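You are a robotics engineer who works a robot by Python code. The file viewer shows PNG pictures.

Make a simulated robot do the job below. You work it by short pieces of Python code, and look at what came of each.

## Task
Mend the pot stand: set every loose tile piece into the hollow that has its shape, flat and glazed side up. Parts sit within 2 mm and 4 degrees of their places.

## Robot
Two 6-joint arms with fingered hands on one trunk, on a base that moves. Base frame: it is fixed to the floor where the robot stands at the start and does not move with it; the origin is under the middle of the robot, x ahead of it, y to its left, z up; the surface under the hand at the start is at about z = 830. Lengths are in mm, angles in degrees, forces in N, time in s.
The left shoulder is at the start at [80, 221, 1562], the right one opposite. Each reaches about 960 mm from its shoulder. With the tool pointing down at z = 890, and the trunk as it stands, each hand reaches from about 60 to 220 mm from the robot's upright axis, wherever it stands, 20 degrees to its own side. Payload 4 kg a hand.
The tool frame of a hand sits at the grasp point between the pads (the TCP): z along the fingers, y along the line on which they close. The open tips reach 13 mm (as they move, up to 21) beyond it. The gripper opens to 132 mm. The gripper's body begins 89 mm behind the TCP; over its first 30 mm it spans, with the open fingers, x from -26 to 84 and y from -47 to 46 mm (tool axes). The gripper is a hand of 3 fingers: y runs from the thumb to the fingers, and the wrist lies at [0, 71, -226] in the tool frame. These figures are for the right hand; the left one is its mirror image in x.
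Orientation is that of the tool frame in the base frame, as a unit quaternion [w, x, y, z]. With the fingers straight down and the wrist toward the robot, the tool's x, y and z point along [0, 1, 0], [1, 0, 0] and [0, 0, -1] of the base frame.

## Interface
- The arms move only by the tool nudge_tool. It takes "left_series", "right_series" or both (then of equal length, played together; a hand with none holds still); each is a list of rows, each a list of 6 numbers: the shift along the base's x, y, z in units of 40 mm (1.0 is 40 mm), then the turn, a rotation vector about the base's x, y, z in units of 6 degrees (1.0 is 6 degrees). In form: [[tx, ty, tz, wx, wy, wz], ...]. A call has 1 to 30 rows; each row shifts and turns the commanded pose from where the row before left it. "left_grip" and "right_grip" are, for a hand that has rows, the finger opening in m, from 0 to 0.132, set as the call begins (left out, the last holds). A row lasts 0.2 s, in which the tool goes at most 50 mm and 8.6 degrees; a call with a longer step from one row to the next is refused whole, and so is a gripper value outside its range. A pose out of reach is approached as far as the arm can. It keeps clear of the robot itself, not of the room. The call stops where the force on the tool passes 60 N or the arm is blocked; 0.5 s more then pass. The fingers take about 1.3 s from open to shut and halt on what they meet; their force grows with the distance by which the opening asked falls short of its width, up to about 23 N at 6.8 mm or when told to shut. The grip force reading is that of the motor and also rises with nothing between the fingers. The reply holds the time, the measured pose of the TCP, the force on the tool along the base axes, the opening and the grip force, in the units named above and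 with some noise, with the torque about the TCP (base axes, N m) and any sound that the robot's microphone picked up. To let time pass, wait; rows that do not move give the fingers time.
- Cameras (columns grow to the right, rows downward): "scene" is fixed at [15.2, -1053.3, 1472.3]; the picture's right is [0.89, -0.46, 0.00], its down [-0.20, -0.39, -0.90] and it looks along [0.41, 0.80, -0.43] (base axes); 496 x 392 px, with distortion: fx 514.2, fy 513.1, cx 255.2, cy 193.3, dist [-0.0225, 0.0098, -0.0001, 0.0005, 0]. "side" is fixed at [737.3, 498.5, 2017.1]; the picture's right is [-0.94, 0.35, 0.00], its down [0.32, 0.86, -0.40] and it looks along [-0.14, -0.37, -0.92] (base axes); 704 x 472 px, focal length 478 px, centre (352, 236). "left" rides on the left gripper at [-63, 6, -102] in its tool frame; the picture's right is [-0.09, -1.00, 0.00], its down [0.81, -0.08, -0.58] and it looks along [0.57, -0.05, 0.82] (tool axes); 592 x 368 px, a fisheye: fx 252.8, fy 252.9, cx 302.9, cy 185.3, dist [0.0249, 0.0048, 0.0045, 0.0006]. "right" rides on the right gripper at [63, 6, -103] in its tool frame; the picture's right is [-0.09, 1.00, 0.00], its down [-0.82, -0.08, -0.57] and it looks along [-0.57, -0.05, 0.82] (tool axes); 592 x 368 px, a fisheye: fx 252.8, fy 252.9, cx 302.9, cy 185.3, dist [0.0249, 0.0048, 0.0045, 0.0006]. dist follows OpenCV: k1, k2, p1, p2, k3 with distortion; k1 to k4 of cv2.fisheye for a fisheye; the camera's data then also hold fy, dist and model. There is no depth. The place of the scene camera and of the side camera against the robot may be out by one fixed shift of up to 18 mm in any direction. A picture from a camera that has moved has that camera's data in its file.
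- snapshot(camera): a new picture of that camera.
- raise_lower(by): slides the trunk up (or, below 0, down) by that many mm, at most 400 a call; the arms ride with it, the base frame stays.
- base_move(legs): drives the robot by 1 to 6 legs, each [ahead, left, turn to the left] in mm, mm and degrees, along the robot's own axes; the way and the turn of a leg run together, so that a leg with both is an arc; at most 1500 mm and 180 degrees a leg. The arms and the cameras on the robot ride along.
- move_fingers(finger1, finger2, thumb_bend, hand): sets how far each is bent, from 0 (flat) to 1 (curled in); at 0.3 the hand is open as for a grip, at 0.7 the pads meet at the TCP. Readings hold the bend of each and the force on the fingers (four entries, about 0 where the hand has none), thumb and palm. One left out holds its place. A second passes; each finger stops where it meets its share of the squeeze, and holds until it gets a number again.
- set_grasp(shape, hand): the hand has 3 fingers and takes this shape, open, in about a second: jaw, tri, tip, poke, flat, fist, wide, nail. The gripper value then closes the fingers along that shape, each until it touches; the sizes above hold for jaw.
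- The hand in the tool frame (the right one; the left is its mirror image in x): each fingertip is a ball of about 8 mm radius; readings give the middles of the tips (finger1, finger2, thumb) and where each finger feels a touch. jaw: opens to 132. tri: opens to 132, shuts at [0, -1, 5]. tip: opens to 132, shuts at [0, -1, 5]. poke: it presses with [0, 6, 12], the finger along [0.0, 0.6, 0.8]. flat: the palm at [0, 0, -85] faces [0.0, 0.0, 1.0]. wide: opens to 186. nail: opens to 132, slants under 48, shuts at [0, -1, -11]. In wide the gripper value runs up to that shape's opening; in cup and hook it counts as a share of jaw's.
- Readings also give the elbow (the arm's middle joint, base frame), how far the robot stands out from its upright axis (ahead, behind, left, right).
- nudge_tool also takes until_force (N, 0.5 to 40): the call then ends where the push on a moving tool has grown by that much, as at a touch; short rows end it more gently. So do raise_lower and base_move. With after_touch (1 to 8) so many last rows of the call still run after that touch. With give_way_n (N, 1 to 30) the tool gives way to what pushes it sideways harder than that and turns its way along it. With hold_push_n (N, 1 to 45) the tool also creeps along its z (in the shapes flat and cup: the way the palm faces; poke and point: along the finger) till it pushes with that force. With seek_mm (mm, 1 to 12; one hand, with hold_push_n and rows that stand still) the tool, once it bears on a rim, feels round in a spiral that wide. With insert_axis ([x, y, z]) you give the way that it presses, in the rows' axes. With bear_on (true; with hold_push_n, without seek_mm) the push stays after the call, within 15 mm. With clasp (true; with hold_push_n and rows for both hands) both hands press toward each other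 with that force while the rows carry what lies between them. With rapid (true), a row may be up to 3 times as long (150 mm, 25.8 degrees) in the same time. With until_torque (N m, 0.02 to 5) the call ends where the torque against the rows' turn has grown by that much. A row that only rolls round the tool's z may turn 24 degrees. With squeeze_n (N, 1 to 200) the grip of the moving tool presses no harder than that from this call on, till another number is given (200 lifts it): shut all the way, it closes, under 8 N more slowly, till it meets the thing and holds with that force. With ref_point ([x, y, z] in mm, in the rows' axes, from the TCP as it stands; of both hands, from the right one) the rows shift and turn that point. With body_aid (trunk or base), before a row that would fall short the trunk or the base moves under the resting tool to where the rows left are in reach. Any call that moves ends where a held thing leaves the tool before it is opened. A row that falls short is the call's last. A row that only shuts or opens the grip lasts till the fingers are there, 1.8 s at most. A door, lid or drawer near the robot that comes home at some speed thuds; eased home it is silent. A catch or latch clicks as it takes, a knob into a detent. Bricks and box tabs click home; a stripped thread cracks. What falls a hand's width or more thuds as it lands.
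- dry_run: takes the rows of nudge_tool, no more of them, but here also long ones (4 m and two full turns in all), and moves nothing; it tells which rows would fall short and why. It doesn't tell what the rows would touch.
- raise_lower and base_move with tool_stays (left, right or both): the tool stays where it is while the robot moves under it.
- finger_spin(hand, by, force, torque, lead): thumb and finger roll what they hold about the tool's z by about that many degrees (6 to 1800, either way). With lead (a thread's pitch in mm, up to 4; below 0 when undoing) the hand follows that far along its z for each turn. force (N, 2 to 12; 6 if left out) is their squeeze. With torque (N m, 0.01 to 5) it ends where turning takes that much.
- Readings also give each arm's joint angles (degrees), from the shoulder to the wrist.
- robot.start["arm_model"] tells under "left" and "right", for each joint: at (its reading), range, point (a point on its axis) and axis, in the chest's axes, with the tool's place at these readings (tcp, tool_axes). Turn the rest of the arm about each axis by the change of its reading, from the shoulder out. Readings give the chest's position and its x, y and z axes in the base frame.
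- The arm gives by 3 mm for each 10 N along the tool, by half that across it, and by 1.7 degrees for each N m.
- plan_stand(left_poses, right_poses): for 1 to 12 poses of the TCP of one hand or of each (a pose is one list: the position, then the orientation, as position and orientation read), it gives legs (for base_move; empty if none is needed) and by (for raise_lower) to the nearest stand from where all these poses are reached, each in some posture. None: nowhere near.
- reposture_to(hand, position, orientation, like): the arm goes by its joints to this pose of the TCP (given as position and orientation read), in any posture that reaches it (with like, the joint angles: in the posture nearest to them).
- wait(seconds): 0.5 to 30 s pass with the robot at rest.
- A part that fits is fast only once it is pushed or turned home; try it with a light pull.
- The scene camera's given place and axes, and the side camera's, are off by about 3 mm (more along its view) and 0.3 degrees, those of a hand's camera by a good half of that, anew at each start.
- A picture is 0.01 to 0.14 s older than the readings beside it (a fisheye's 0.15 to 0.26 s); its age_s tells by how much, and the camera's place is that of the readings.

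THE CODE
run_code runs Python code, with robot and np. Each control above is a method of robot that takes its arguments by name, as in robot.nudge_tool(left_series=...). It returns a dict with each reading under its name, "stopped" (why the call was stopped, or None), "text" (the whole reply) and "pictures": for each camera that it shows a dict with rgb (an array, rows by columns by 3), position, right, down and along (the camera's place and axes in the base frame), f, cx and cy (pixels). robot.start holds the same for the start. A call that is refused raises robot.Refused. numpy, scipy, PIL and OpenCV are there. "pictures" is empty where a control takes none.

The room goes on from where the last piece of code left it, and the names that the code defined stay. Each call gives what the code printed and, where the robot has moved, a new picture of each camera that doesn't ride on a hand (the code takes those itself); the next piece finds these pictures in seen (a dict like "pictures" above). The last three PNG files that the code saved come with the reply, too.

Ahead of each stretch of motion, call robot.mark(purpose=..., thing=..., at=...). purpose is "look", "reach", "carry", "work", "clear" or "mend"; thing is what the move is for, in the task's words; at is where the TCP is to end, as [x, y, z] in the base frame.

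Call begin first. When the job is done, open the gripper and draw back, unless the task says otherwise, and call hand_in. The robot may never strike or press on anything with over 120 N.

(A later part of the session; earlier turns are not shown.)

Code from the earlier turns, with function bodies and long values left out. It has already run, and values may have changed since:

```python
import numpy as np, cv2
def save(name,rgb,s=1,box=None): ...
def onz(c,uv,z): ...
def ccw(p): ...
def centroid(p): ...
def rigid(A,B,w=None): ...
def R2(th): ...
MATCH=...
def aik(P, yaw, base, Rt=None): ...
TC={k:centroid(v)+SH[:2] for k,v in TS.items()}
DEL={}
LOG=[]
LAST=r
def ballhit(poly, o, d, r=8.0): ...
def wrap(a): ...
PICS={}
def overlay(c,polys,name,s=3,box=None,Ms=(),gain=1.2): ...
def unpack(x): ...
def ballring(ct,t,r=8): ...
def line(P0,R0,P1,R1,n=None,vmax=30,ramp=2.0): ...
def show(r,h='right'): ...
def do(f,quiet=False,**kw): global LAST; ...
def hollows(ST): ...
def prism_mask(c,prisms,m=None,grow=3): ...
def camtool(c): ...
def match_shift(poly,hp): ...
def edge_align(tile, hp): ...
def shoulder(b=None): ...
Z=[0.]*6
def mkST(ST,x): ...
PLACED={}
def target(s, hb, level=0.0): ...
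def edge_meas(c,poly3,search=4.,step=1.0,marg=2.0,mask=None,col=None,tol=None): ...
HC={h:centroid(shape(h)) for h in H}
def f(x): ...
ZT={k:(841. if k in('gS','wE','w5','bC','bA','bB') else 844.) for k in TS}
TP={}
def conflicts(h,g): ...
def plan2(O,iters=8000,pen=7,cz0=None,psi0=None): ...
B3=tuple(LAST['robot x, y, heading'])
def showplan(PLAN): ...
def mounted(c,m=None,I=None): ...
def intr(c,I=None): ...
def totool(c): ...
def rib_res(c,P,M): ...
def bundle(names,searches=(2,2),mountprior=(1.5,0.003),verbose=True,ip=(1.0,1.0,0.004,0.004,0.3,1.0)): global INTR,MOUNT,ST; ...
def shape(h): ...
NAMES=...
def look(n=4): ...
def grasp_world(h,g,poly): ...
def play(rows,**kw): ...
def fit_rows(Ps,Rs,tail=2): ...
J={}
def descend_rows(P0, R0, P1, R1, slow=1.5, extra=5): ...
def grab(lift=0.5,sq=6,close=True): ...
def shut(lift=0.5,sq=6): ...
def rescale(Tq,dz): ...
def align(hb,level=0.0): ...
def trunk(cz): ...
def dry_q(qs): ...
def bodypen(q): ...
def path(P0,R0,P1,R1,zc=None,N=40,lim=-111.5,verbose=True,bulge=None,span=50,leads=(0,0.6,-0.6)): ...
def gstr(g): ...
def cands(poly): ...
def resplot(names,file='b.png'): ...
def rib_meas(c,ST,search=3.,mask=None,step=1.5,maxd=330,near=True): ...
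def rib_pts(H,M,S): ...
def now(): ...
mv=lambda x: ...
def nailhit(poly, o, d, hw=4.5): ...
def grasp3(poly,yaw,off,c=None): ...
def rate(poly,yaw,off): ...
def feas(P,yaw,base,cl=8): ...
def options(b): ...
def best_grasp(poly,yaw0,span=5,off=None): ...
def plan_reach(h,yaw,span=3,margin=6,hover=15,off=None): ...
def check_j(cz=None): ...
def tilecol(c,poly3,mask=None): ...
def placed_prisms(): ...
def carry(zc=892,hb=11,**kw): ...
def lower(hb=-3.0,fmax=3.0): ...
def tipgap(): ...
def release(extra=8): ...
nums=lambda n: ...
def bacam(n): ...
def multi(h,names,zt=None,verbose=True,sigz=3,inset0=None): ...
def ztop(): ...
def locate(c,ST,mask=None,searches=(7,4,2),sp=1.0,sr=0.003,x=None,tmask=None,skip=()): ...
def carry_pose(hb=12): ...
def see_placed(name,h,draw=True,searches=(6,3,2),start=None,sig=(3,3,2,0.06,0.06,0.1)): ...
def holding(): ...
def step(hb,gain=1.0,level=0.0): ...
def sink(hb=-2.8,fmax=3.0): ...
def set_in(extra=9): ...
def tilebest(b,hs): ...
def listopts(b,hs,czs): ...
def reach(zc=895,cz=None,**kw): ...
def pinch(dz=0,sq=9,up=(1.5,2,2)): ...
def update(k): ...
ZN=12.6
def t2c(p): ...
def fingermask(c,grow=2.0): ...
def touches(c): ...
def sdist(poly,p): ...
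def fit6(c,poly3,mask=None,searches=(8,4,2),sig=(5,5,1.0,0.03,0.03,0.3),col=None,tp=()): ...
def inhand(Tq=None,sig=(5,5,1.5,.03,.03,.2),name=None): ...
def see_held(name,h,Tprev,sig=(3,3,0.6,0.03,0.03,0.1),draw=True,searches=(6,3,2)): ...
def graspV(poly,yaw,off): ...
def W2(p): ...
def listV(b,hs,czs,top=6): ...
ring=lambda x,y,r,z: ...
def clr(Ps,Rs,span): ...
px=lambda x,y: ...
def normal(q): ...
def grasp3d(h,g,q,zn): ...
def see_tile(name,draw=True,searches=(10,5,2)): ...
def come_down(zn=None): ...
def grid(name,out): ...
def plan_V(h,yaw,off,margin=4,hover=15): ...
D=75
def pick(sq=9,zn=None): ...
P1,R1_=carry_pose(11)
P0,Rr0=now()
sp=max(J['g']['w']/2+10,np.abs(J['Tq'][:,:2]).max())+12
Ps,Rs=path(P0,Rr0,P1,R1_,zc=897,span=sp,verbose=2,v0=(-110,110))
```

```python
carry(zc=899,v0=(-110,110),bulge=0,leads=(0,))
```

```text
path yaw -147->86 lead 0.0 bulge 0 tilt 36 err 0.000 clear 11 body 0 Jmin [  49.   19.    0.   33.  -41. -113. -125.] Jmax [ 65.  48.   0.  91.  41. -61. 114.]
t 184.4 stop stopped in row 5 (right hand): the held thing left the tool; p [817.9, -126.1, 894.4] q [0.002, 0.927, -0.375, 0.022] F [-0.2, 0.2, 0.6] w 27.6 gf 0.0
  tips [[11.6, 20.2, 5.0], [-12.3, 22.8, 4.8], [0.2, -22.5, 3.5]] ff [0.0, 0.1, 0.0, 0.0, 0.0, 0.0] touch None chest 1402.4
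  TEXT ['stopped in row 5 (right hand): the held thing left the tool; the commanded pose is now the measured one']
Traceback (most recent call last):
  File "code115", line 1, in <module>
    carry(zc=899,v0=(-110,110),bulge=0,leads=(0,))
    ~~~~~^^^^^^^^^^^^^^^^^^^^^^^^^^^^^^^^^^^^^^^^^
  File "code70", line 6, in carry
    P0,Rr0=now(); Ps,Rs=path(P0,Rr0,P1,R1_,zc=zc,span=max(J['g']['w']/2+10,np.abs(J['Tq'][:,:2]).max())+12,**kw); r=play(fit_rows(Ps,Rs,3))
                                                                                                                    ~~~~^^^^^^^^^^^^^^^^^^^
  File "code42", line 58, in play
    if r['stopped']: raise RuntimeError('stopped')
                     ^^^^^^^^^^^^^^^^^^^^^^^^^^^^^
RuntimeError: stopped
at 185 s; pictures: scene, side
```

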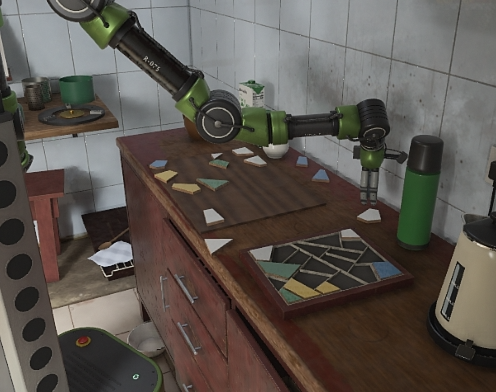

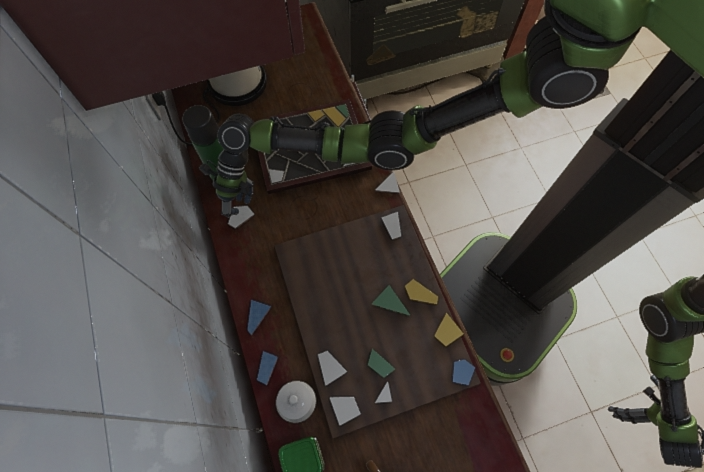

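```python
n=look(); c=mounted(PICS[n]); save('a.png',np.clip(c['rgb']*1.3,0,255),2)
for n_,c_ in PICS.items():
    r=c_.get('read')
    if r and r.get('right_touch'):
        t=r['right_touch']; tp=np.array(r['right_fingertips'])
        print(n_,r['right_shape'],'w',r['right_gripper_width'],'gf',r['right_finger_force'],'tipz',tp[:,2],'rel',[None if x is None else (np.array(x)-p).round(1).tolist() for x,p in zip(t,tp)],np.array(r['right_finger forces'])[[0,1,4]])
print({n_:c_['read']['right_shape'] for n_,c_ in PICS.items() if 'read' in c_ and c_['read']['right_shape']!='tip'})
```

```text
p6 tip w 51.4 gf 0.1 tipz [5.2 4.9 5.1] rel [[0.8, 0.3, 9.8], [0.7, 0.5, 10.3], [0.3, -3.6, 9.2]] [0.9 0.5 0.5]
p7 tip w 31.2 gf 5.5 tipz [5.  4.9 4.1] rel [[-0.3, -8.3, 1.4], [-0.2, -6.3, 1.0], [-0.1, 8.3, 2.6]] [2.7 2.8 5.3]
p8 tip w 31.2 gf 5.2 tipz [5.8 4.9 4.1] rel [[-0.1, -5.6, -0.4], [0.9, -6.3, 0.0], [0.3, 5.6, 1.8]] [3.2 3.2 6. ]
p9 tip w 31.0 gf 5.8 tipz [5.8 4.9 4.1] rel [[-0.1, -6.1, 0.7], [0.5, -6.0, 1.2], [0.2, 6.3, 2.9]] [2.7 2.7 4.9]
p10 tip w 31.0 gf 6.4 tipz [5.8 4.9 4.1] rel [[0.0, -6.0, 0.9], [0.4, -5.9, 1.1], [-0.4, 5.9, 2.8]] [2.7 2.7 4.9]
p11 tip w 31.0 gf 6.2 tipz [5.8 4.9 4.1] rel [[-0.6, -5.6, 0.4], [1.0, -6.5, 0.9], [-0.3, 6.3, 2.0]] [2.7 2.7 5. ]
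p12 tip w 31.0 gf 6.6 tipz [5.8 4.9 4.1] rel [[-0.1, -5.7, 0.1], [0.2, -6.5, 1.0], [-0.6, 6.2, 3.9]] [2.8 2.9 6.1]
p15 tip w 35.8 gf 0.1 tipz [6.7 6.6 3.6] rel [[-2.2, -0.7, 8.9], [-1.2, -0.3, 8.6], [-2.0, -2.6, 11.4]] [0.8 0.6 1. ]
p16 tip w 17.5 gf 5.9 tipz [5.7 5.4 3.7] rel [[-1.3, -7.1, 0.1], [-0.8, -5.2, 1.5], [-1.8, 5.1, 1.3]] [2.8 4.6 6.8]
p17 tip w 17.5 gf 5.4 tipz [5.7 5.4 3.7] rel [[-1.3, -7.3, 1.0], [-0.8, -6.9, 0.4], [-2.5, 5.4, 2.3]] [2.5 3.5 5.4]
p18 tip w 17.5 gf 6.1 tipz [5.7 5.4 3.7] rel [[-1.7, -7.3, -0.1], [-0.3, -6.4, 0.4], [-1.8, 5.7, 2.3]] [2.5 3.5 5.3]
p19 tip w 18.5 gf 5.9 tipz [5.7 5.4 3.7] rel [[-1.0, -8.0, 0.1], [-0.2, -5.9, 0.0], [-1.8, 5.8, 2.5]] [2.5 4.  5.9]
p22 tip w 62.3 gf 0.0 tipz [4.8 4.7 4.8] rel [[-0.8, 1.3, 10.4], None, None] [0.6 0.  0. ]
p23 tip w 41.1 gf 7.2 tipz [4.9 4.8 4.1] rel [[-5.4, -3.1, 2.4], [4.2, -3.7, 1.3], [-1.1, 7.1, 1.5]] [2.8 4.7 6.9]
p26 tip w 61.8 gf 0.1 tipz [5.  6.1 4.9] rel [[-2.2, 1.2, 8.9], None, None] [1.1 0.  0. ]
p27 tip w 39.2 gf 7.8 tipz [4.1 5.  3.4] rel [[-0.8, -6.5, 2.2], [-0.6, -6.9, 1.5], [0.3, 5.7, 2.4]] [3.7 2.4 5.8]
p28 tip w 33.4 gf 8.0 tipz [4.2 4.9 3.1] rel [[-3.7, -6.1, 1.6], [-2.4, -6.4, 1.3], [-5.6, -0.7, 9.9]] [2.4 2.2 4.9]
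p29 tip w 33.4 gf 7.9 tipz [4.2 5.  3.1] rel [[-3.2, -5.4, 1.7], [-1.6, -4.8, 1.2], [-6.1, -1.1, 9.3]] [2.5 2.7 5.3]
p30 tip w 33.2 gf 7.5 tipz [6.  4.9 3.1] rel [[-1.2, -3.9, 3.3], [-1.2, -6.3, -0.2], [-5.3, -1.2, 10.1]] [3.9 3.2 6.1]
p31 tip w 33.2 gf 8.0 tipz [6.  4.9 3.1] rel [[-0.9, -2.9, 2.7], [-0.6, -6.6, -0.1], [-5.5, -1.1, 9.8]] [3.9 3.2 6. ]
p35 tip w 23.5 gf 7.0 tipz [4.1 4.2 3.2] rel [[0.5, -1.9, 8.9], [1.0, -1.8, 7.2], [-2.8, -1.7, 9.1]] [2.2 4.7 3.2]
p36 tip w 22.2 gf 6.6 tipz [4.1 4.2 2.1] rel [[0.7, -1.8, 8.6], [0.3, -2.5, 9.0], [-0.1, -1.0, 11.5]] [1.5 1.4 2.7]
p37 tip w 22.2 gf 6.9 tipz [3.9 3.9 2.1] rel [[0.3, -0.9, 9.7], [0.2, -1.0, 9.4], [-0.3, -1.3, 10.2]] [1.2 1.3 2.5]
p38 tip w 22.1 gf 7.1 tipz [3.9 3.9 2.1] rel [[0.0, -0.6, 8.7], [1.1, -1.1, 8.5], [0.6, -0.9, 11.5]] [1.3 1.3 2.5]
p39 tip w 21.6 gf 6.6 tipz [4.3 3.7 2.1] rel [None, [4.3, -1.9, 9.4], [-3.0, -1.3, 10.7]] [0.  2.4 2.1]
p40 tip w 21.5 gf 6.6 tipz [4.3 4.6 2.1] rel [None, [4.7, -2.4, 8.6], [-2.8, -1.8, 10.2]] [0.1 2.  1.7]
p44 tip w 31.5 gf 9.3 tipz [4.7 5.5 3.8] rel [[3.4, -2.4, 9.2], [4.2, 0.1, 8.3], [5.5, -1.8, 9.9]] [3.6 2.3 5.7]
p45 tip w 31.7 gf 9.1 tipz [4.7 5.5 3.8] rel [[4.1, -2.2, 9.0], [5.0, 0.3, 8.6], [4.4, -1.4, 10.0]] [3.7 2.3 5.9]
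p46 tip w 31.7 gf 9.2 tipz [4.7 5.5 3.8] rel [[3.9, -1.8, 9.1], [4.4, -0.9, 7.8], [5.0, -1.8, 10.2]] [3.8 2.3 5.9]
p47 tip w 31.7 gf 9.4 tipz [4.7 5.5 3.8] rel [[4.5, -2.5, 9.8], [4.8, 0.4, 7.7], [5.1, -1.2, 10.4]] [3.3 2.3 5.5]
p48 tip w 31.7 gf 8.9 tipz [4.7 5.5 3.8] rel [[5.2, -1.6, 9.5], [5.1, -0.5, 7.9], [5.4, -0.9, 10.4]] [3.3 2.2 5.5]
p49 tip w 31.7 gf 8.9 tipz [4.7 5.5 3.8] rel [[4.5, -2.3, 9.6], [5.2, -0.4, 8.2], [4.5, -1.4, 9.7]] [3.4 2.2 5.5]
p50 tip w 31.7 gf 9.7 tipz [4.7 5.5 3.8] rel [[3.8, -1.9, 9.4], [4.2, 0.0, 9.1], [4.8, -2.2, 10.8]] [3.5 2.1 5.8]
p57 tip w 25.5 gf 8.4 tipz [5.2 5.1 2.3] rel [[4.7, -0.1, 8.6], [4.8, -0.5, 8.0], [5.8, -0.4, 10.3]] [1.9 1.8 3.5]
p58 tip w 24.4 gf 7.8 tipz [5.2 5.1 2.3] rel [[4.3, -0.6, 8.4], [5.2, -1.8, 8.2], [5.6, -0.8, 11.2]] [1.8 1.7 3.4]
p59 tip w 24.4 gf 8.3 tipz [5.2 5.1 2.3] rel [[4.1, -1.0, 8.3], [4.5, -1.7, 7.7], [5.2, -0.4, 10.9]] [1.9 1.6 3.3]
p60 tip w 24.4 gf 8.2 tipz [5.2 5.1 2.3] rel [[4.0, -0.6, 8.3], [4.7, -0.9, 8.2], [5.6, -0.5, 10.5]] [1.7 1.7 3.4]
p61 tip w 24.4 gf 8.0 tipz [5.2 5.1 2.3] rel [[4.2, -0.4, 8.0], [4.6, -1.3, 8.2], [5.6, -0.4, 11.0]] [1.9 1.6 3.3]
p65 tip w 32.4 gf 8.0 tipz [5.6 5.  2.3] rel [[3.3, -0.7, 7.3], [5.0, -1.4, 8.3], [4.7, -1.7, 10.0]] [2.2 1.8 3.9]
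p66 tip w 32.2 gf 7.9 tipz [5.6 5.  2.5] rel [[4.2, -0.4, 7.7], [4.4, -1.0, 7.6], [5.1, -0.3, 10.6]] [2.3 1.6 3.7]
p67 tip w 32.2 gf 7.7 tipz [5.6 5.  2.5] rel [[4.0, -0.2, 6.6], [5.4, -1.1, 7.4], [4.4, -1.2, 10.9]] [2.1 1.6 3.7]
p68 tip w 32.2 gf 8.0 tipz [5.6 5.  2.5] rel [[3.2, -0.6, 7.4], [5.8, -0.6, 7.8], [4.4, -0.5, 11.0]] [2.2 1.7 3.7]
p69 tip w 32.2 gf 7.9 tipz [5.6 5.  2.5] rel [[4.5, -1.0, 6.9], [5.4, -1.2, 7.8], [4.1, 0.1, 11.0]] [2.2 1.7 3.7]
p73 tip w 47.9 gf 8.0 tipz [5.3 5.1 4.4] rel [[-4.2, -0.5, 9.1], [4.0, -1.4, 8.1], [-2.9, -2.0, 8.8]] [2.6 2.5 5.1]
{'r0': 'jaw'}
at 185 s; pictures: a.png
```

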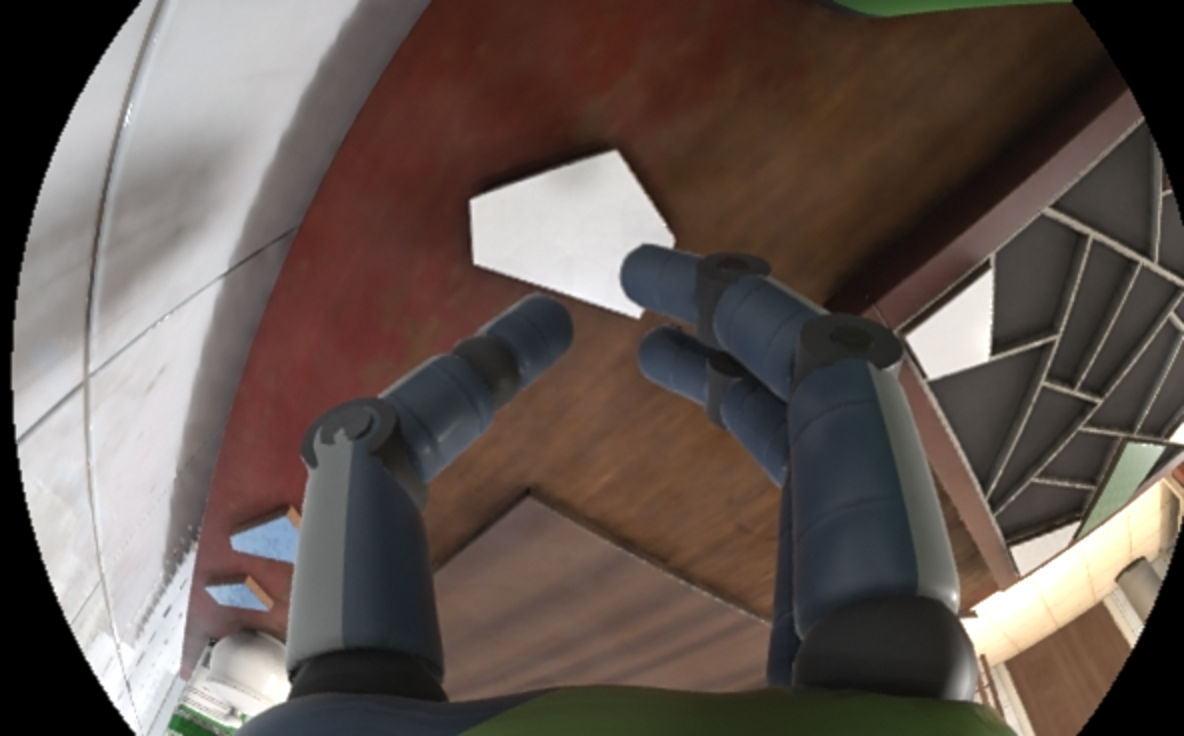

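```python
c=mounted(PICS[n]); uv=np.array([[640,317],[674,241],[616,150],[469,200],[473,264]])/2.
pts=np.array([onz(c,u,838.7)[:2] for u in uv]); print(pts.round(1),TP['w5'].round(1))
```

```text
[[ 792.2 -116.1]
 [ 803.2 -145.1]
 [ 838.  -155.3]
 [ 864.9 -111.7]
 [ 850.6  -93.4]] [[ 816.1 -149.2]
 [ 850.3 -162.4]
 [ 881.1 -121.8]
 [ 868.5 -101.9]
 [ 807.8 -118.1]]
at 185 s; pictures: none, as the robot has not moved
```

```python
pp=pts[[1,2,3,4,0]]; th,tr,e=rigid(shape(11),pp); TP['w5']=shape(11)@R2(th).T+tr; print(e)
q,mad=see_tile(n,searches=(6,3,2)); update('w5')
def graspB(poly,yaw,off,r=6.8):
    c=centroid(poly); d=np.array([np.cos(np.radians(yaw)),np.sin(np.radians(yaw))]); e=np.array([-d[1],d[0]]); o=c+off*e
    h=[ballhit(poly,o+12*e,d,r),ballhit(poly,o-12*e,d,r),ballhit(poly,o,-d,r)]
    if any(x is None for x in h): return None
    P=np.array([[(x[1]-o)@e,(x[1]-o)@d] for x in h]); N=np.array([[-x[2]@e,-x[2]@d] for x in h])
    f=(P[0]+P[1])/2-P[2]; f/=np.linalg.norm(f); ang=np.degrees(np.arccos(np.clip([-N[0]@f,-N[1]@f,N[2]@f],-1,1)))
    cm=np.array([-off,0]); T=ccw(P); mar=min(((T[(i+1)%3]-T[i])[0]*(cm-T[i])[1]-(T[(i+1)%3]-T[i])[1]*(cm-T[i])[0])/np.linalg.norm(T[(i+1)%3]-T[i]) for i in range(3))
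    return dict(yaw=yaw,off=off,ang=ang.max(),angs=ang,ds=h[0][0]-h[1][0],w=max(h[0][0],h[1][0])+h[2][0]-2*r,mid=o+d*(max(h[0][0],h[1][0])-h[2][0])/2,
      edges=[x[3] for x in h],com=mar,nang=[float(np.degrees(np.arccos(min(1,abs(n[1]))))) for n in N],ctr=np.array([o+12*e+h[0][0]*d,o-12*e+h[1][0]*d,o-h[2][0]*d]))
def rateB(poly,yaw,off,tol=1.5):
    g=graspB(poly,yaw,off)
    if g is None or g['ang']>40: return None
    worst=max(g['ang'],max(g['nang']))
    for s in (-tol,tol):
        g2=graspB(poly,yaw,off+s)
        if g2 is None: return None
        worst=max(worst,g2['ang'])
    g['emar']=worst; g['cost']=0.5*g['ang']+0.5*worst+0.2*abs(g['ds'])+1.0*max(0,2.5-g['com'])+0.1*abs(off)+0.12*max(0,70-g['w']); return g
def bestB(poly,yaw): return min([g for g in (rateB(poly,yaw,o) for o in np.arange(-10,10.1,1.)) if g],key=lambda g:g['cost'],default=None)
GB={}
for h in [h for h in MATCH if h not in PLACED]:
    GB[h]=[g for g in (bestB(shape(h),y) for y in np.arange(-180,180,3.)) if g]
def listB(b,hs,czs,top=5,G=None,cl=5):
    G=GB if G is None else G
    for h in hs:
        k=MATCH[h][0]; gs=sorted(G[h],key=lambda g:g['cost']); seen_=[]; n=0
        for g in gs:
            if any(abs(wrap(g['yaw']-y))<12 for y in seen_): continue
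            ok=[]
            for cz in czs:
                y=np.array([g['yaw']])
                f=feas([*TC[k],ZT[k]+7],y-DEL[h],(*b,cz),cl)&feas([*TC[k],ZT[k]+27],y-DEL[h],(*b,cz),cl)&feas([*HC[h],863],y,(*b,cz))&feas([*HC[h],880],y,(*b,cz))
                if f[0]:
                    q0=aik(np.r_[TC[k],860],y-DEL[h],(*b,cz))[0][0]; q1=aik(np.r_[HC[h],870],y,(*b,cz))[0][0]; ok.append('%d(%d>%d)'%(cz,q0[6],q1[6]))
            print(h,k,gstr(g),ok); seen_.append(g['yaw']); n+=1
            if n>=top: break
listB(B3,[11],[1340,1400,1475],8)
```

```text
0.47313972729448533
tile w5 d [ 0.2 -0.3  0.5] rot [ 0.  -0.1 -0.3] [31 45 18 57  3] mad 0.14
w5 [ 829.4 -124.5] -132.5
11 w5 yaw 66.0 off 0.0 w 70.1 ang 2 worst 14 ds -0.7 com 6.3 nang [2. 2. 1.] edges [4, 4, -1] cost 8 ['1340(136>-109)', '1400(130>-103)']
11 w5 yaw -21.0 off 3.0 w 53.9 ang 1 worst 16 ds 0.5 com 4.1 nang [1. 1. 1.] edges [3, 3, -1] cost 11 []
11 w5 yaw -102.0 off 4.0 w 68.8 ang 11 worst 17 ds -3.0 com 2.1 nang [ 7.  2. 10.] edges [2, -1, 4] cost 15 []
11 w5 yaw 78.0 off -8.0 w 68.3 ang 10 worst 11 ds 4.3 com -0.9 nang [ 9. 10.  7.] edges [-1, 4, 2] cost 16 ['1340(123>-120)', '1400(117>-114)']
11 w5 yaw -153.0 off -5.0 w 64.2 ang 12 worst 16 ds 4.8 com 2.9 nang [11. 11.  2.] edges [1, 1, -1] cost 16 []
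11 w5 yaw -33.0 off -4.0 w 57.1 ang 12 worst 17 ds -4.6 com 2.5 nang [11. 11.  1.] edges [3, 3, -1] cost 17 []
11 w5 yaw 111.0 off 6.0 w 66.3 ang 12 worst 18 ds -4.6 com 1.6 nang [11. 11.  4.] edges [0, 0, -1] cost 18 []
11 w5 yaw -3.0 off 0.0 w 53.0 ang 19 worst 19 ds 8.3 com 4.6 nang [19. 19. 19.] edges [3, 3, 1] cost 23 []
at 185 s; pictures: a.png
```

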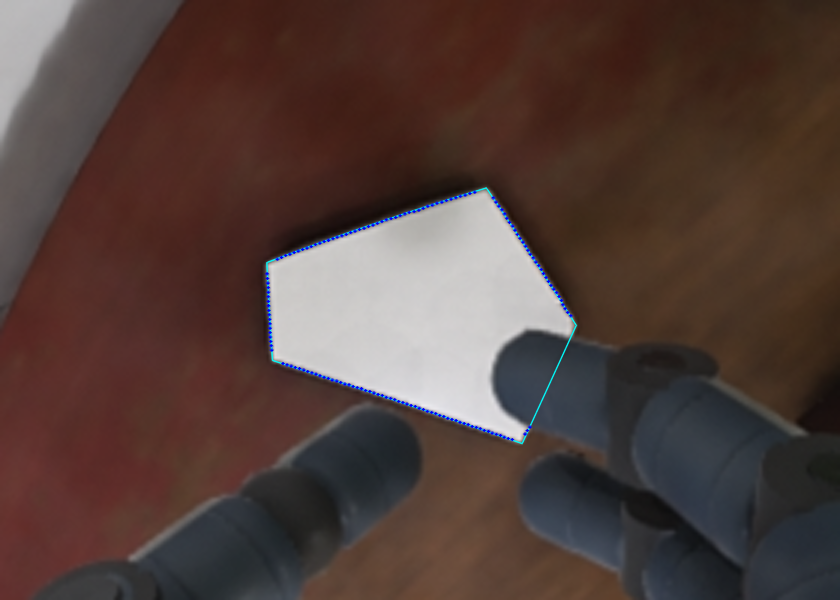

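```python
for y in (66,69,72,75,78,81):
    for o in (-7,-5,-3,-1,1):
        g=graspB(shape(11),y,o); print(y,o,'w %.0f'%g['w'],np.round(g['angs']),np.round(g['nang']),g['edges'],'com %.1f ds %.1f'%(g['com'],g['ds']))
```

```text
66 -7 w 68 [ 4.  4. 21.] [ 2.  2. 19.] [4, 4, 2] com 0.3 ds -0.7
66 -5 w 69 [ 4.  4. 21.] [ 2.  2. 19.] [4, 4, 2] com 2.4 ds -0.7
66 -3 w 70 [ 4.  4. 21.] [ 2.  2. 19.] [4, 4, 2] com 4.4 ds -0.7
66 -1 w 70 [3. 3. 9.] [2. 2. 8.] [4, 4, -1] com 5.8 ds -0.7
66 1 w 70 [ 9.  1. 10.] [10.  2.  9.] [-1, 4, -1] com 6.0 ds -0.8
69 -7 w 67 [ 0.  0. 18.] [ 1.  1. 16.] [4, 4, 2] com 0.3 ds 0.5
69 -5 w 68 [ 0.  0. 18.] [ 1.  1. 16.] [4, 4, 2] com 2.3 ds 0.5
69 -3 w 69 [ 0.  0. 18.] [ 1.  1. 16.] [4, 4, 2] com 4.3 ds 0.5
69 -1 w 69 [ 9.  1. 18.] [ 7.  1. 16.] [-1, 4, 2] com 5.9 ds 0.5
69 1 w 69 [26.  1.  9.] [24.  1.  8.] [-1, 4, -1] com 5.0 ds -0.1
72 -7 w 68 [ 3.  3. 14.] [ 4.  4. 13.] [4, 4, 2] com 0.3 ds 1.8
72 -5 w 68 [ 3.  3. 14.] [ 4.  4. 13.] [4, 4, 2] com 2.3 ds 1.8
72 -3 w 69 [ 6.  3. 15.] [ 4.  4. 13.] [-1, 4, 2] com 3.8 ds 1.7
72 -1 w 69 [24.  2. 16.] [22.  4. 13.] [-1, 4, 2] com 4.7 ds 1.1
72 1 w 68 [44.  1. 16.] [42.  4. 13.] [-1, 4, 2] com 4.5 ds -0.3
75 -7 w 68 [ 7.  7. 11.] [ 7.  7. 10.] [4, 4, 2] com 0.2 ds 3.1
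75 -5 w 69 [ 3.  6. 11.] [ 2.  7. 10.] [-1, 4, 2] com 1.7 ds 3.0
75 -3 w 68 [21.  6. 12.] [19.  7. 10.] [-1, 4, 2] com 2.7 ds 2.3
75 -1 w 68 [41.  5. 13.] [38.  7. 10.] [-1, 4, 2] com 3.6 ds 1.0
75 1 w 67 [50.  4. 13.] [47.  7. 10.] [0, 4, 2] com 4.4 ds -1.3
78 -7 w 68 [ 0. 10.  8.] [ 0. 10.  7.] [-1, 4, 2] com -0.4 ds 4.2
78 -5 w 68 [18.  9.  8.] [17. 10.  7.] [-1, 4, 2] com 0.6 ds 3.6
78 -3 w 68 [38.  8.  9.] [36. 10.  7.] [-1, 4, 2] com 1.6 ds 2.2
78 -1 w 66 [46.  8. 10.] [44. 10.  7.] [0, 4, 2] com 3.2 ds 0.0
78 1 w 67 [46.  8. 10.] [44. 10.  7.] [0, 4, 2] com 4.4 ds -2.2
81 -7 w 69 [15. 13.  5.] [15. 13.  4.] [-1, 4, 2] com -1.5 ds 4.8
81 -5 w 68 [34. 12.  6.] [33. 13.  4.] [-1, 4, 2] com -0.5 ds 3.5
81 -3 w 66 [43. 12.  6.] [41. 13.  4.] [0, 4, 2] com 1.2 ds 1.4
81 -1 w 66 [43. 12.  6.] [41. 13.  4.] [0, 4, 2] com 3.3 ds -0.8
81 1 w 66 [43. 12.  6.] [41. 13.  4.] [0, 4, 2] com 4.3 ds -3.0
at 185 s; pictures: none, as the robot has not moved
```

```python
def plan_B(h,yaw,off,margin=6,hover=8):
    k=MATCH[h][0]; g=graspB(shape(h),yaw,off); g['cost']=0; g['emar']=g['ang']
    J.clear(); J.update(h=h,k=k,g=g,open=g['w']+2*margin,pad=True); print(k,gstr(g))
    xy,R=grasp_world(h,g,TP[k]); J['hover']=(np.r_[xy,ZT[k]+ZN+hover],R)
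ZT['w5']=838.7
plan_B(11,72,-4.5); check_j()
P1,R1_=J['hover']; robot.mark(purpose='mend',thing=NAMES['w5'],at=(P1-[0,0,13]).round().tolist())
P0,Rr0=now(); play(np.r_[line(P0,Rr0,P1,R1_,n=5,ramp=1.5),[Z,Z]],right_grip=round(J['open']/1000,4))
q,mad=see_tile(look())
grab(close=False)
```

```text
w5 yaw 72.0 off -4.5 w 68.4 ang 14 worst 14 ds 1.8 com 2.8 nang [ 4.  4. 13.] edges [4, 4, 2] cost 0
  hover True [ 49.  39.   0.  49.  32. -63. 124.] clear 23 body 0
  pick True [ 49.  39.   0.  46.  33. -60. 122.] clear 23 body 0
  over True [  65.   33.    0.   63.  -37.  -82. -110.] clear 75 body 0
  place True [  65.   33.    0.   60.  -38.  -79. -108.] clear 75 body 0
t 186.7 stop None p [829.7, -119.9, 858.2] q [0.001, 0.84, -0.542, 0.002] F [1.0, -0.5, 0.1] w 79.6 gf 0.0
  tips [[12.1, 48.4, 5.3], [-12.1, 47.5, 5.0], [0.1, -49.8, 4.2]] ff [0.0, 0.1, 0.1, 0.0, 0.0, 0.1] touch None chest 1402.4
tile w5 d [ 1.2  0.1 -0.4] rot [ 0.  -0.2 -0.5] [31 45 18 57 26] mad 0.21
t 189.4 stop stopped in row 11 (right hand): the force on the tool change p [830.2, -121.2, 843.6] q [0.003, 0.838, -0.546, 0.001] F [0.4, -0.1, 1.1] w 79.9 gf 0.0
  tips [[12.1, 48.4, 5.3], [-12.1, 47.5, 5.0], [0.1, -49.8, 4.2]] ff [0.0, 1.1, 0.1, 0.0, 0.0, 0.1] touch [None, [-13.7, 49.6, 13.5], None] chest 1402.4
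expected touch z 845.6
at touch d [-1.   0.5 -0.8] [ 0.4  0.1 -0.3] z 6.48 mad 0.16
at 189 s; pictures: scene, side, a.png
```

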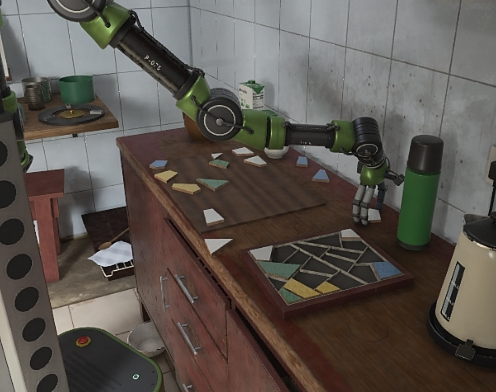

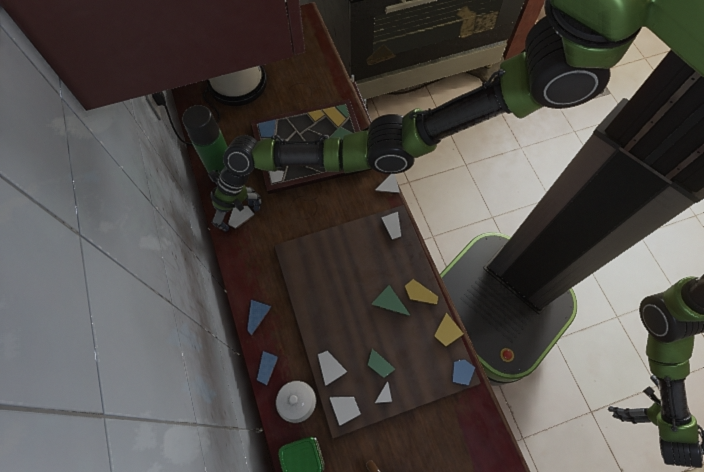

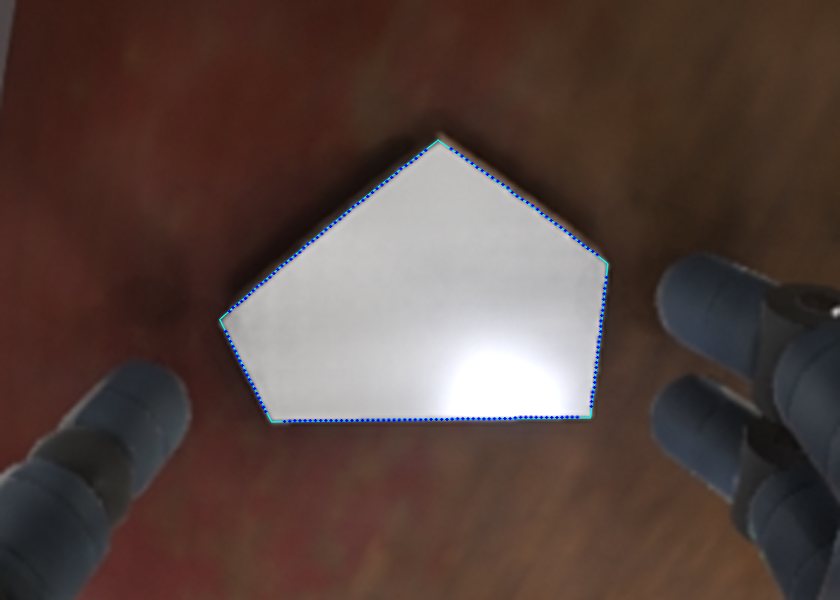

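```python
def relt():
    r=LAST; t=r.get('right_touch') or [None]*3; tp=np.array(r['right_fingertips'])
    print('   rel',[None if x is None else (np.array(x)-p).round(1).tolist() for x,p in zip(t,tp)],'ff',np.array(r['right_finger forces'])[[0,1,4]])
def padfit(sig=(5,5,.7,.015,.015,.2),searches=(8,4,2)):
    c=totool(PICS[look()]); Tq,x,M,res=fit6(c,J['Tq'],fingermask(c,1),searches=searches,sig=sig); J['Tq']=Tq
    print('held d',x[:3].round(1),np.degrees(x[3:]).round(1),'z %.2f'%Tq[:,2].mean(),np.bincount(M[:,0].astype(int),minlength=len(Tq)),'mad %.2f'%(1.48*np.median(abs(res))))
    overlay(c,[(Tq,(0,255,255))],'c.png',3,(150,40,460,270),Ms=[M]); return x
def shut2(sq=5,push=3):
    r=do(robot.nudge_tool,right_series=[Z]*5,right_grip=0.0,squeeze_n=sq,hold_push_n=push); relt(); padfit()
def lift(zs=(2,3)):
    r=do(robot.nudge_tool,right_series=[[0,0,z/40,0,0,0] for z in zs]+[Z,Z]); relt(); return padfit(sig=(2,2,2,.03,.03,.05))
shut2(); lift()
```

```text
t 191.5 stop None p [830.5, -120.9, 843.7] q [0.004, 0.838, -0.545, 0.002] F [0.3, 0.5, 3.0] w 64.2 gf 5.0
  tips [[11.8, 41.1, 5.3], [-12.3, 39.3, 5.0], [0.1, -40.8, 4.1]] ff [3.7, 3.6, 0.0, 0.0, 4.4, 0.1] touch [[9.6, 36.7, 8.5], [-12.9, 36.1, 9.1], [2.0, -33.5, 5.2]] chest 1402.4
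   rel [[-2.2, -4.4, 3.2], [-0.6, -3.2, 4.1], [1.9, 7.3, 1.1]] ff [3.7 3.6 4.4]
held d [-0.   0.1  0.2] [0.1 0.1 0.6] z 6.69 [29 45  8 57  8] mad 0.14
t 192.6 stop None p [830.1, -123.3, 846.8] q [0.002, 0.838, -0.546, 0.002] F [0.1, 0.8, -0.4] w 64.2 gf 5.1
  tips [[11.8, 41.1, 5.3], [-12.3, 40.1, 4.5], [0.1, -40.8, 4.1]] ff [2.5, 2.0, 0.0, 0.0, 4.3, 0.1] touch [[10.8, 34.9, 5.8], [-10.7, 32.6, 5.3], [2.0, -34.2, 5.0]] chest 1402.4
   rel [[-1.0, -6.2, 0.5], [1.6, -7.5, 0.8], [1.9, 6.6, 0.9]] ff [2.5 2.  4.3]
held d [-0.1  0.   0.3] [ 0.3 -0.1  0. ] z 6.96 [29 45  8 57  9] mad 0.17
at 193 s; pictures: scene, side, c.png
```

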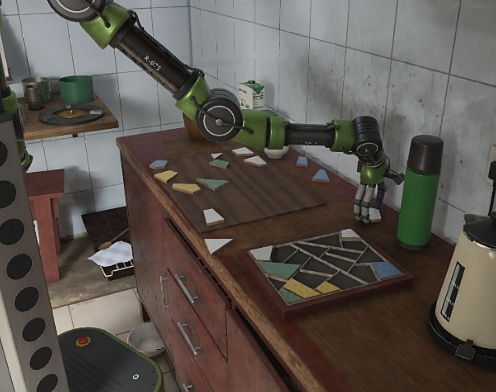

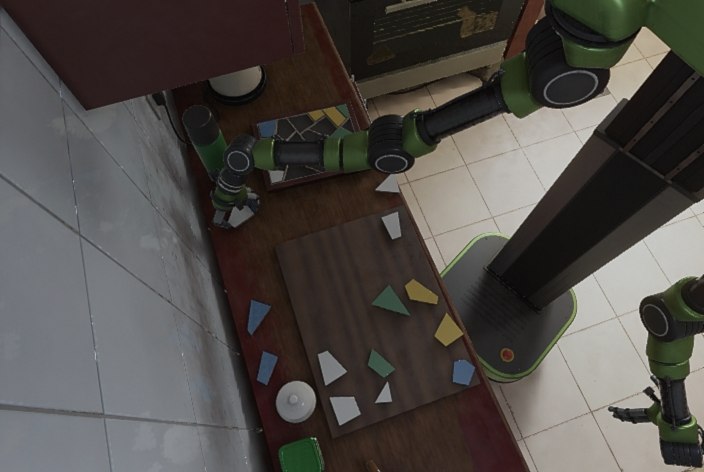

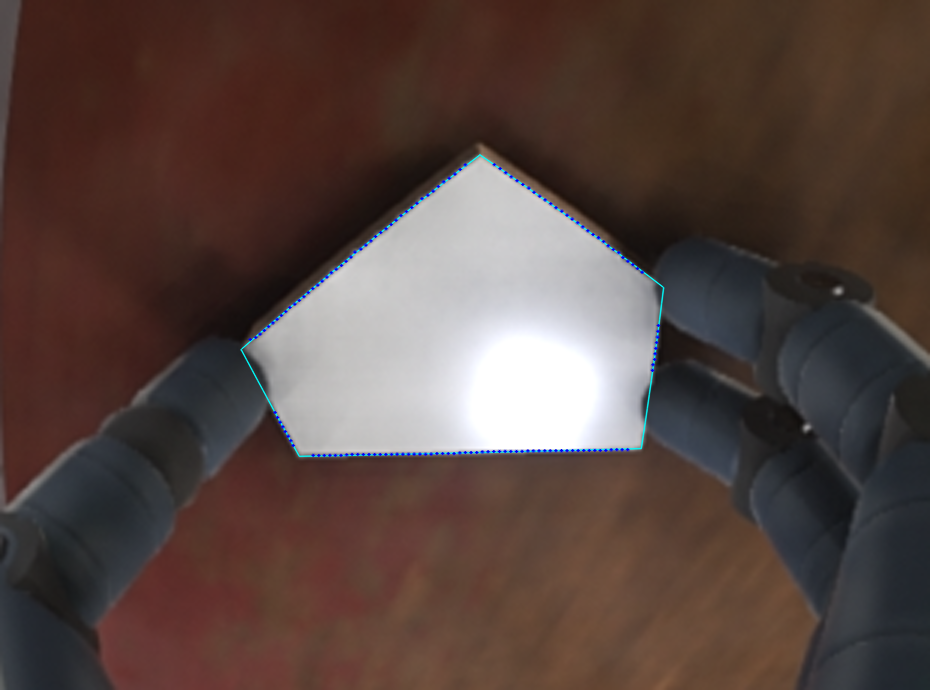

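```python
carry(zc=893,hb=9,v0=(-70,80),bulge=0,leads=(0,)); relt()
```

```text
path yaw -156->72 lead 0.0 bulge 0 tilt 34 err 0.000 clear 21 body 0 Jmin [  49.   22.    0.   45.  -41. -114. -111.] Jmax [ 64.  40.   0.  86.  41. -60. 126.]
t 194.0 stop stopped in row 5 (right hand): the held thing left the tool; p [806.8, -123.1, 889.2] q [0.003, 0.902, -0.432, 0.018] F [0.4, 0.0, 0.7] w 43.7 gf 0.1
  tips [[12.2, 31.2, 5.2], [-12.3, 28.8, 5.2], [0.4, -29.5, 3.7]] ff [0.2, 0.0, 0.0, 0.0, 0.1, 0.1] touch None chest 1402.4
  TEXT ['stopped in row 5 (right hand): the held thing left the tool; the commanded pose is now the measured one']
Traceback (most recent call last):
  File "code122", line 1, in <module>
    carry(zc=893,hb=9,v0=(-70,80),bulge=0,leads=(0,)); relt()
    ~~~~~^^^^^^^^^^^^^^^^^^^^^^^^^^^^^^^^^^^^^^^^^^^^
  File "code70", line 6, in carry
    P0,Rr0=now(); Ps,Rs=path(P0,Rr0,P1,R1_,zc=zc,span=max(J['g']['w']/2+10,np.abs(J['Tq'][:,:2]).max())+12,**kw); r=play(fit_rows(Ps,Rs,3))
                                                                                                                    ~~~~^^^^^^^^^^^^^^^^^^^
  File "code42", line 58, in play
    if r['stopped']: raise RuntimeError('stopped')
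                     ^^^^^^^^^^^^^^^^^^^^^^^^^^^^^
RuntimeError: stopped
at 194 s; pictures: scene, side
```

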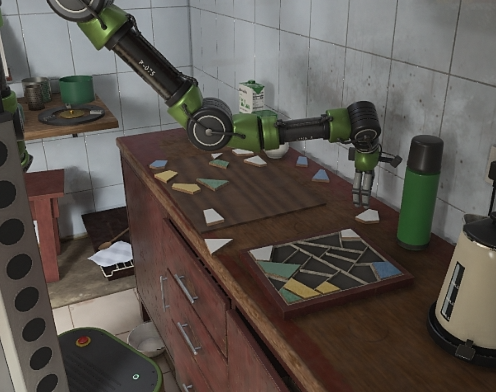

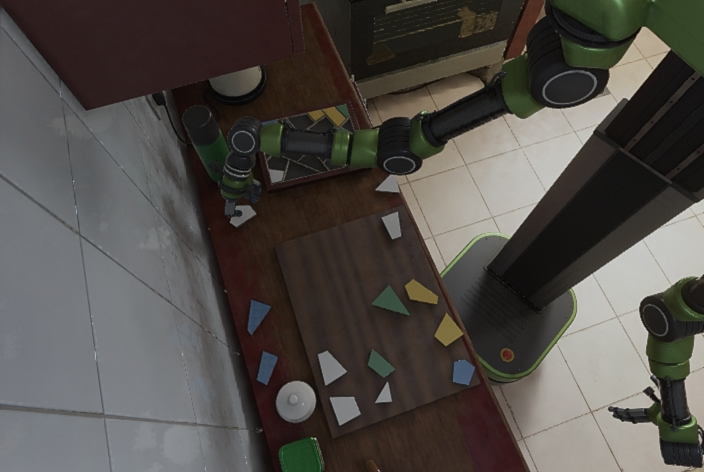

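```python
n=look(); c=mounted(PICS[n]); save('a.png',np.clip(c['rgb']*1.3,0,255),2)
print(LAST['text'])
np.set_printoptions(suppress=True,linewidth=160)
for i,L_ in enumerate(LOG):
    if len(L_)!=2 or not isinstance(L_,tuple): continue
    kw,r=L_
    if 'right_series' in kw and len(kw['right_series'])>=10 and 'until_force' not in kw:
        prev=LOG[i-1][1] if isinstance(LOG[i-1],tuple) else {}
        if prev.get('right_finger_force',0)>3:
            A=np.array(kw['right_series'])*[40,40,40,6,6,6]; print(i,'t',prev.get('t'),r['t'],len(A),'gf',prev['right_finger_force'],'w',prev['right_gripper_width'],(r['stopped'] or '')[:40]); print(A[:6].round(1).T)
```

```text
t: 194.0
left_position: [-35.2, 673.4, 621.8]
left_orientation: [0.108, 0.572, 0.792, -0.182]
left_force: [-0.1, 0.0, 0.7]
left_wrist_torque: [-0.04, -0.02, 0.01]
left_gripper_width: 131.6
left_finger_force: 0.1
left_shape: jaw
left_bend: [0.3, 0.3, 0.3]
left_finger forces: [0.0, 0.1, 0.0, 0.0, 0.0, 0.1]
left_fingertips: [[-12.0, 74.0, 5.2], [12.1, 73.8, 5.9], [0.2, -74.9, 3.6]]
left_joint angles: [59.3, -1.3, 0.0, 60.1, -36.8, -99.2, -67.6]
left_elbow: [15.3, 511.8, 1022.0]
right_position: [806.8, -123.1, 889.2]
right_orientation: [0.003, 0.902, -0.432, 0.018]
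right_force: [0.4, 0.0, 0.7]
right_wrist_torque: [-0.03, -0.03, -0.02]
right_gripper_width: 43.7
right_finger_force: 0.1
right_shape: tip
right_bend: [0.56, 0.57, 0.57]
right_finger forces: [0.2, 0.0, 0.0, 0.0, 0.1, 0.1]
right_fingertips: [[12.2, 31.2, 5.2], [-12.3, 28.8, 5.2], [0.4, -29.5, 3.7]]
right_joint angles: [50.8, 35.1, 0.0, 61.0, 36.2, -76.6, 113.0]
right_elbow: [427.0, -19.0, 1114.6]
right joints allow a turn about the tool's z of: [50.0, -60.0]
trunk travel left (down, up): [-654.0, 186.0]
robot x, y, heading: [37.0, 247.3, 25.9]
stands out: [598.0, 290.0, 541.0, 758.0]
chest position: [40.3, 250.7, 1402.4]
chest axes: [[0.8996, 0.4368, -0.0021], [-0.4368, 0.8996, 0.0008], [0.0023, 0.0002, 1.0]]
stopped in row 5 (right hand): the held thing left the tool; the commanded pose is now the measured one
8 t 17.0 22.2 22 gf 5.2 w 31.2 
[[ -0.   -0.6  -0.8  -0.8  -0.8  -0.7]
 [ -0.4 -29.  -42.5 -41.8 -39.6 -38.1]
 [ 12.8  15.6   5.1   0.6   0.    0. ]
 [  0.    0.5   1.4   0.9  -0.5  -2.1]
 [ -0.   -0.8  -3.4  -5.2  -5.8  -5.9]
 [  0.1   4.2   6.1   5.9   5.5   5. ]]
16 t 37.8 42.4 22 gf 5.9 w 17.5 
[[  0.   -2.2  -5.7  -5.7  -5.7  -5.7]
 [  0.   -6.4 -16.8 -16.8 -16.8 -16.8]
 [ 12.7  28.3   7.8   1.4   0.    0. ]
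 [  0.   -0.   -0.   -0.   -0.   -0. ]
 [  0.   -0.   -0.   -0.   -0.   -0. ]
 [  0.   -3.   -7.9  -7.9  -7.9  -7.9]]
24 t 60.7 65.0 19 gf 7.2 w 41.1 
[[  0.    0.6   0.6   0.6   0.6   0.6]
 [  0.  -10.2 -10.4 -10.4 -10.4 -10.4]
 [ 20.7  13.8   3.6   1.8   0.7   0.1]
 [  0.   -0.   -0.    0.    0.    0. ]
 [  0.    0.    0.   -0.   -0.1  -0.1]
 [  0.   -8.3  -8.4  -8.4  -8.4  -8.4]]
25 t 65.0 68.3 19 gf 6.9 w 40.4 stopped in row 15 (right hand): the held
[[  0.6   0.6   0.6   0.6   0.6   0.6]
 [-10.3 -10.3 -10.4 -10.4 -10.5 -10.5]
 [  0.    0.    0.    0.    0.    0. ]
 [  0.7   0.9   1.2   1.4   1.6   1.8]
 [ -2.1  -2.   -1.8  -1.6  -1.4  -1.2]
 [ -8.2  -8.1  -8.2  -8.2  -8.2  -8.2]]
30 t 77.9 80.0 10 gf 8.0 w 33.4 
[[-0.  -0.8 -0.8 -0.8 -0.8 -0.8]
 [-0.2 -4.8 -4.8 -4.8 -4.8 -4.8]
 [ 2.   1.1  0.1 -0.3 -0.7 -1.5]
 [ 0.   0.1  0.1  0.1  0.1  0.1]
 [-0.1 -1.6 -1.6 -1.6 -1.6 -1.6]
 [-0.3 -6.  -6.  -6.  -6.  -6. ]]
38 t 92.6 96.1 17 gf 6.6 w 22.2 
[[ -0.9  -3.8  -5.1  -5.2  -5.2  -5.2]
 [ -6.8 -30.  -40.1 -40.5 -40.6 -40.6]
 [  9.7  11.9   6.    1.5   0.    0. ]
 [ -0.   -0.   -0.   -0.   -0.   -0. ]
 [  0.    0.    0.    0.    0.    0. ]
 [ -0.1  -0.4  -0.6  -0.6  -0.6  -0.6]]
48 t 117.1 123.6 28 gf 9.2 w 31.7 
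[[  0.   -3.6  -5.9  -6.5  -7.2  -7.7]
 [  0.  -10.6 -17.5 -19.3 -21.4 -22.8]
 [ 13.1  13.6   4.1   2.1   2.8   1.1]
 [  0.    1.4   2.1   2.1   1.9   1.7]
 [  0.   -3.6  -4.7  -3.9  -2.4  -0.8]
 [  0.   -3.8  -6.2  -6.8  -7.5  -7.9]]
61 t 147.7 152.8 21 gf 8.4 w 25.5 
[[  0.    5.6   9.5   9.5   9.5   9.5]
 [  0.  -24.5 -41.4 -41.6 -41.6 -41.6]
 [ 12.8  16.7   3.8   0.4   0.    0. ]
 [  0.   -0.   -0.   -0.   -0.   -0. ]
 [  0.   -0.   -0.   -0.   -0.   -0. ]
 [  0.   -0.1  -0.1  -0.1  -0.1  -0.1]]
69 t 164.7 168.6 15 gf 8.0 w 32.4 
[[  0.  -17.7 -29.3 -25.  -19.9 -14.3]
 [  0.  -15.9 -31.5 -35.2 -38.3 -40.7]
 [ 13.   19.1   2.5   0.    0.    0. ]
 [  0.   -0.1  -0.2  -0.3  -0.4  -0.5]
 [  0.   -0.6  -1.1  -1.1  -1.   -1. ]
 [  0.   -3.2  -6.   -6.2  -6.3  -6.3]]
79 t 183.1 184.4 17 gf 8.0 w 47.9 stopped in row 5 (right hand): the held 
[[  0.  -16.7 -16.5 -14.6 -13.  -11.7]
 [  0.    3.    1.9   0.4  -0.8  -1.8]
 [ 20.3  16.9   4.1   1.7   0.5   0. ]
 [  0.   -0.3  -0.8  -1.5  -2.   -2.6]
 [  0.   -0.6  -1.7  -2.4  -2.7  -2.9]
 [  0.    7.5   8.    7.8   7.5   7.3]]
84 t 192.6 194.0 17 gf 5.1 w 64.2 stopped in row 5 (right hand): the held 
[[  0.  -12.6 -13.  -11.7 -10.7  -9.7]
 [  0.   -0.   -1.1  -2.2  -3.1  -3.9]
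 [ 20.5  18.4   4.4   1.7   0.5   0. ]
 [  0.   -0.2  -0.6  -1.2  -1.7  -2.3]
 [  0.   -0.5  -1.3  -2.   -2.3  -2.4]
 [  0.    7.4   8.2   8.    7.8   7.7]]
at 195 s; pictures: a.png
```

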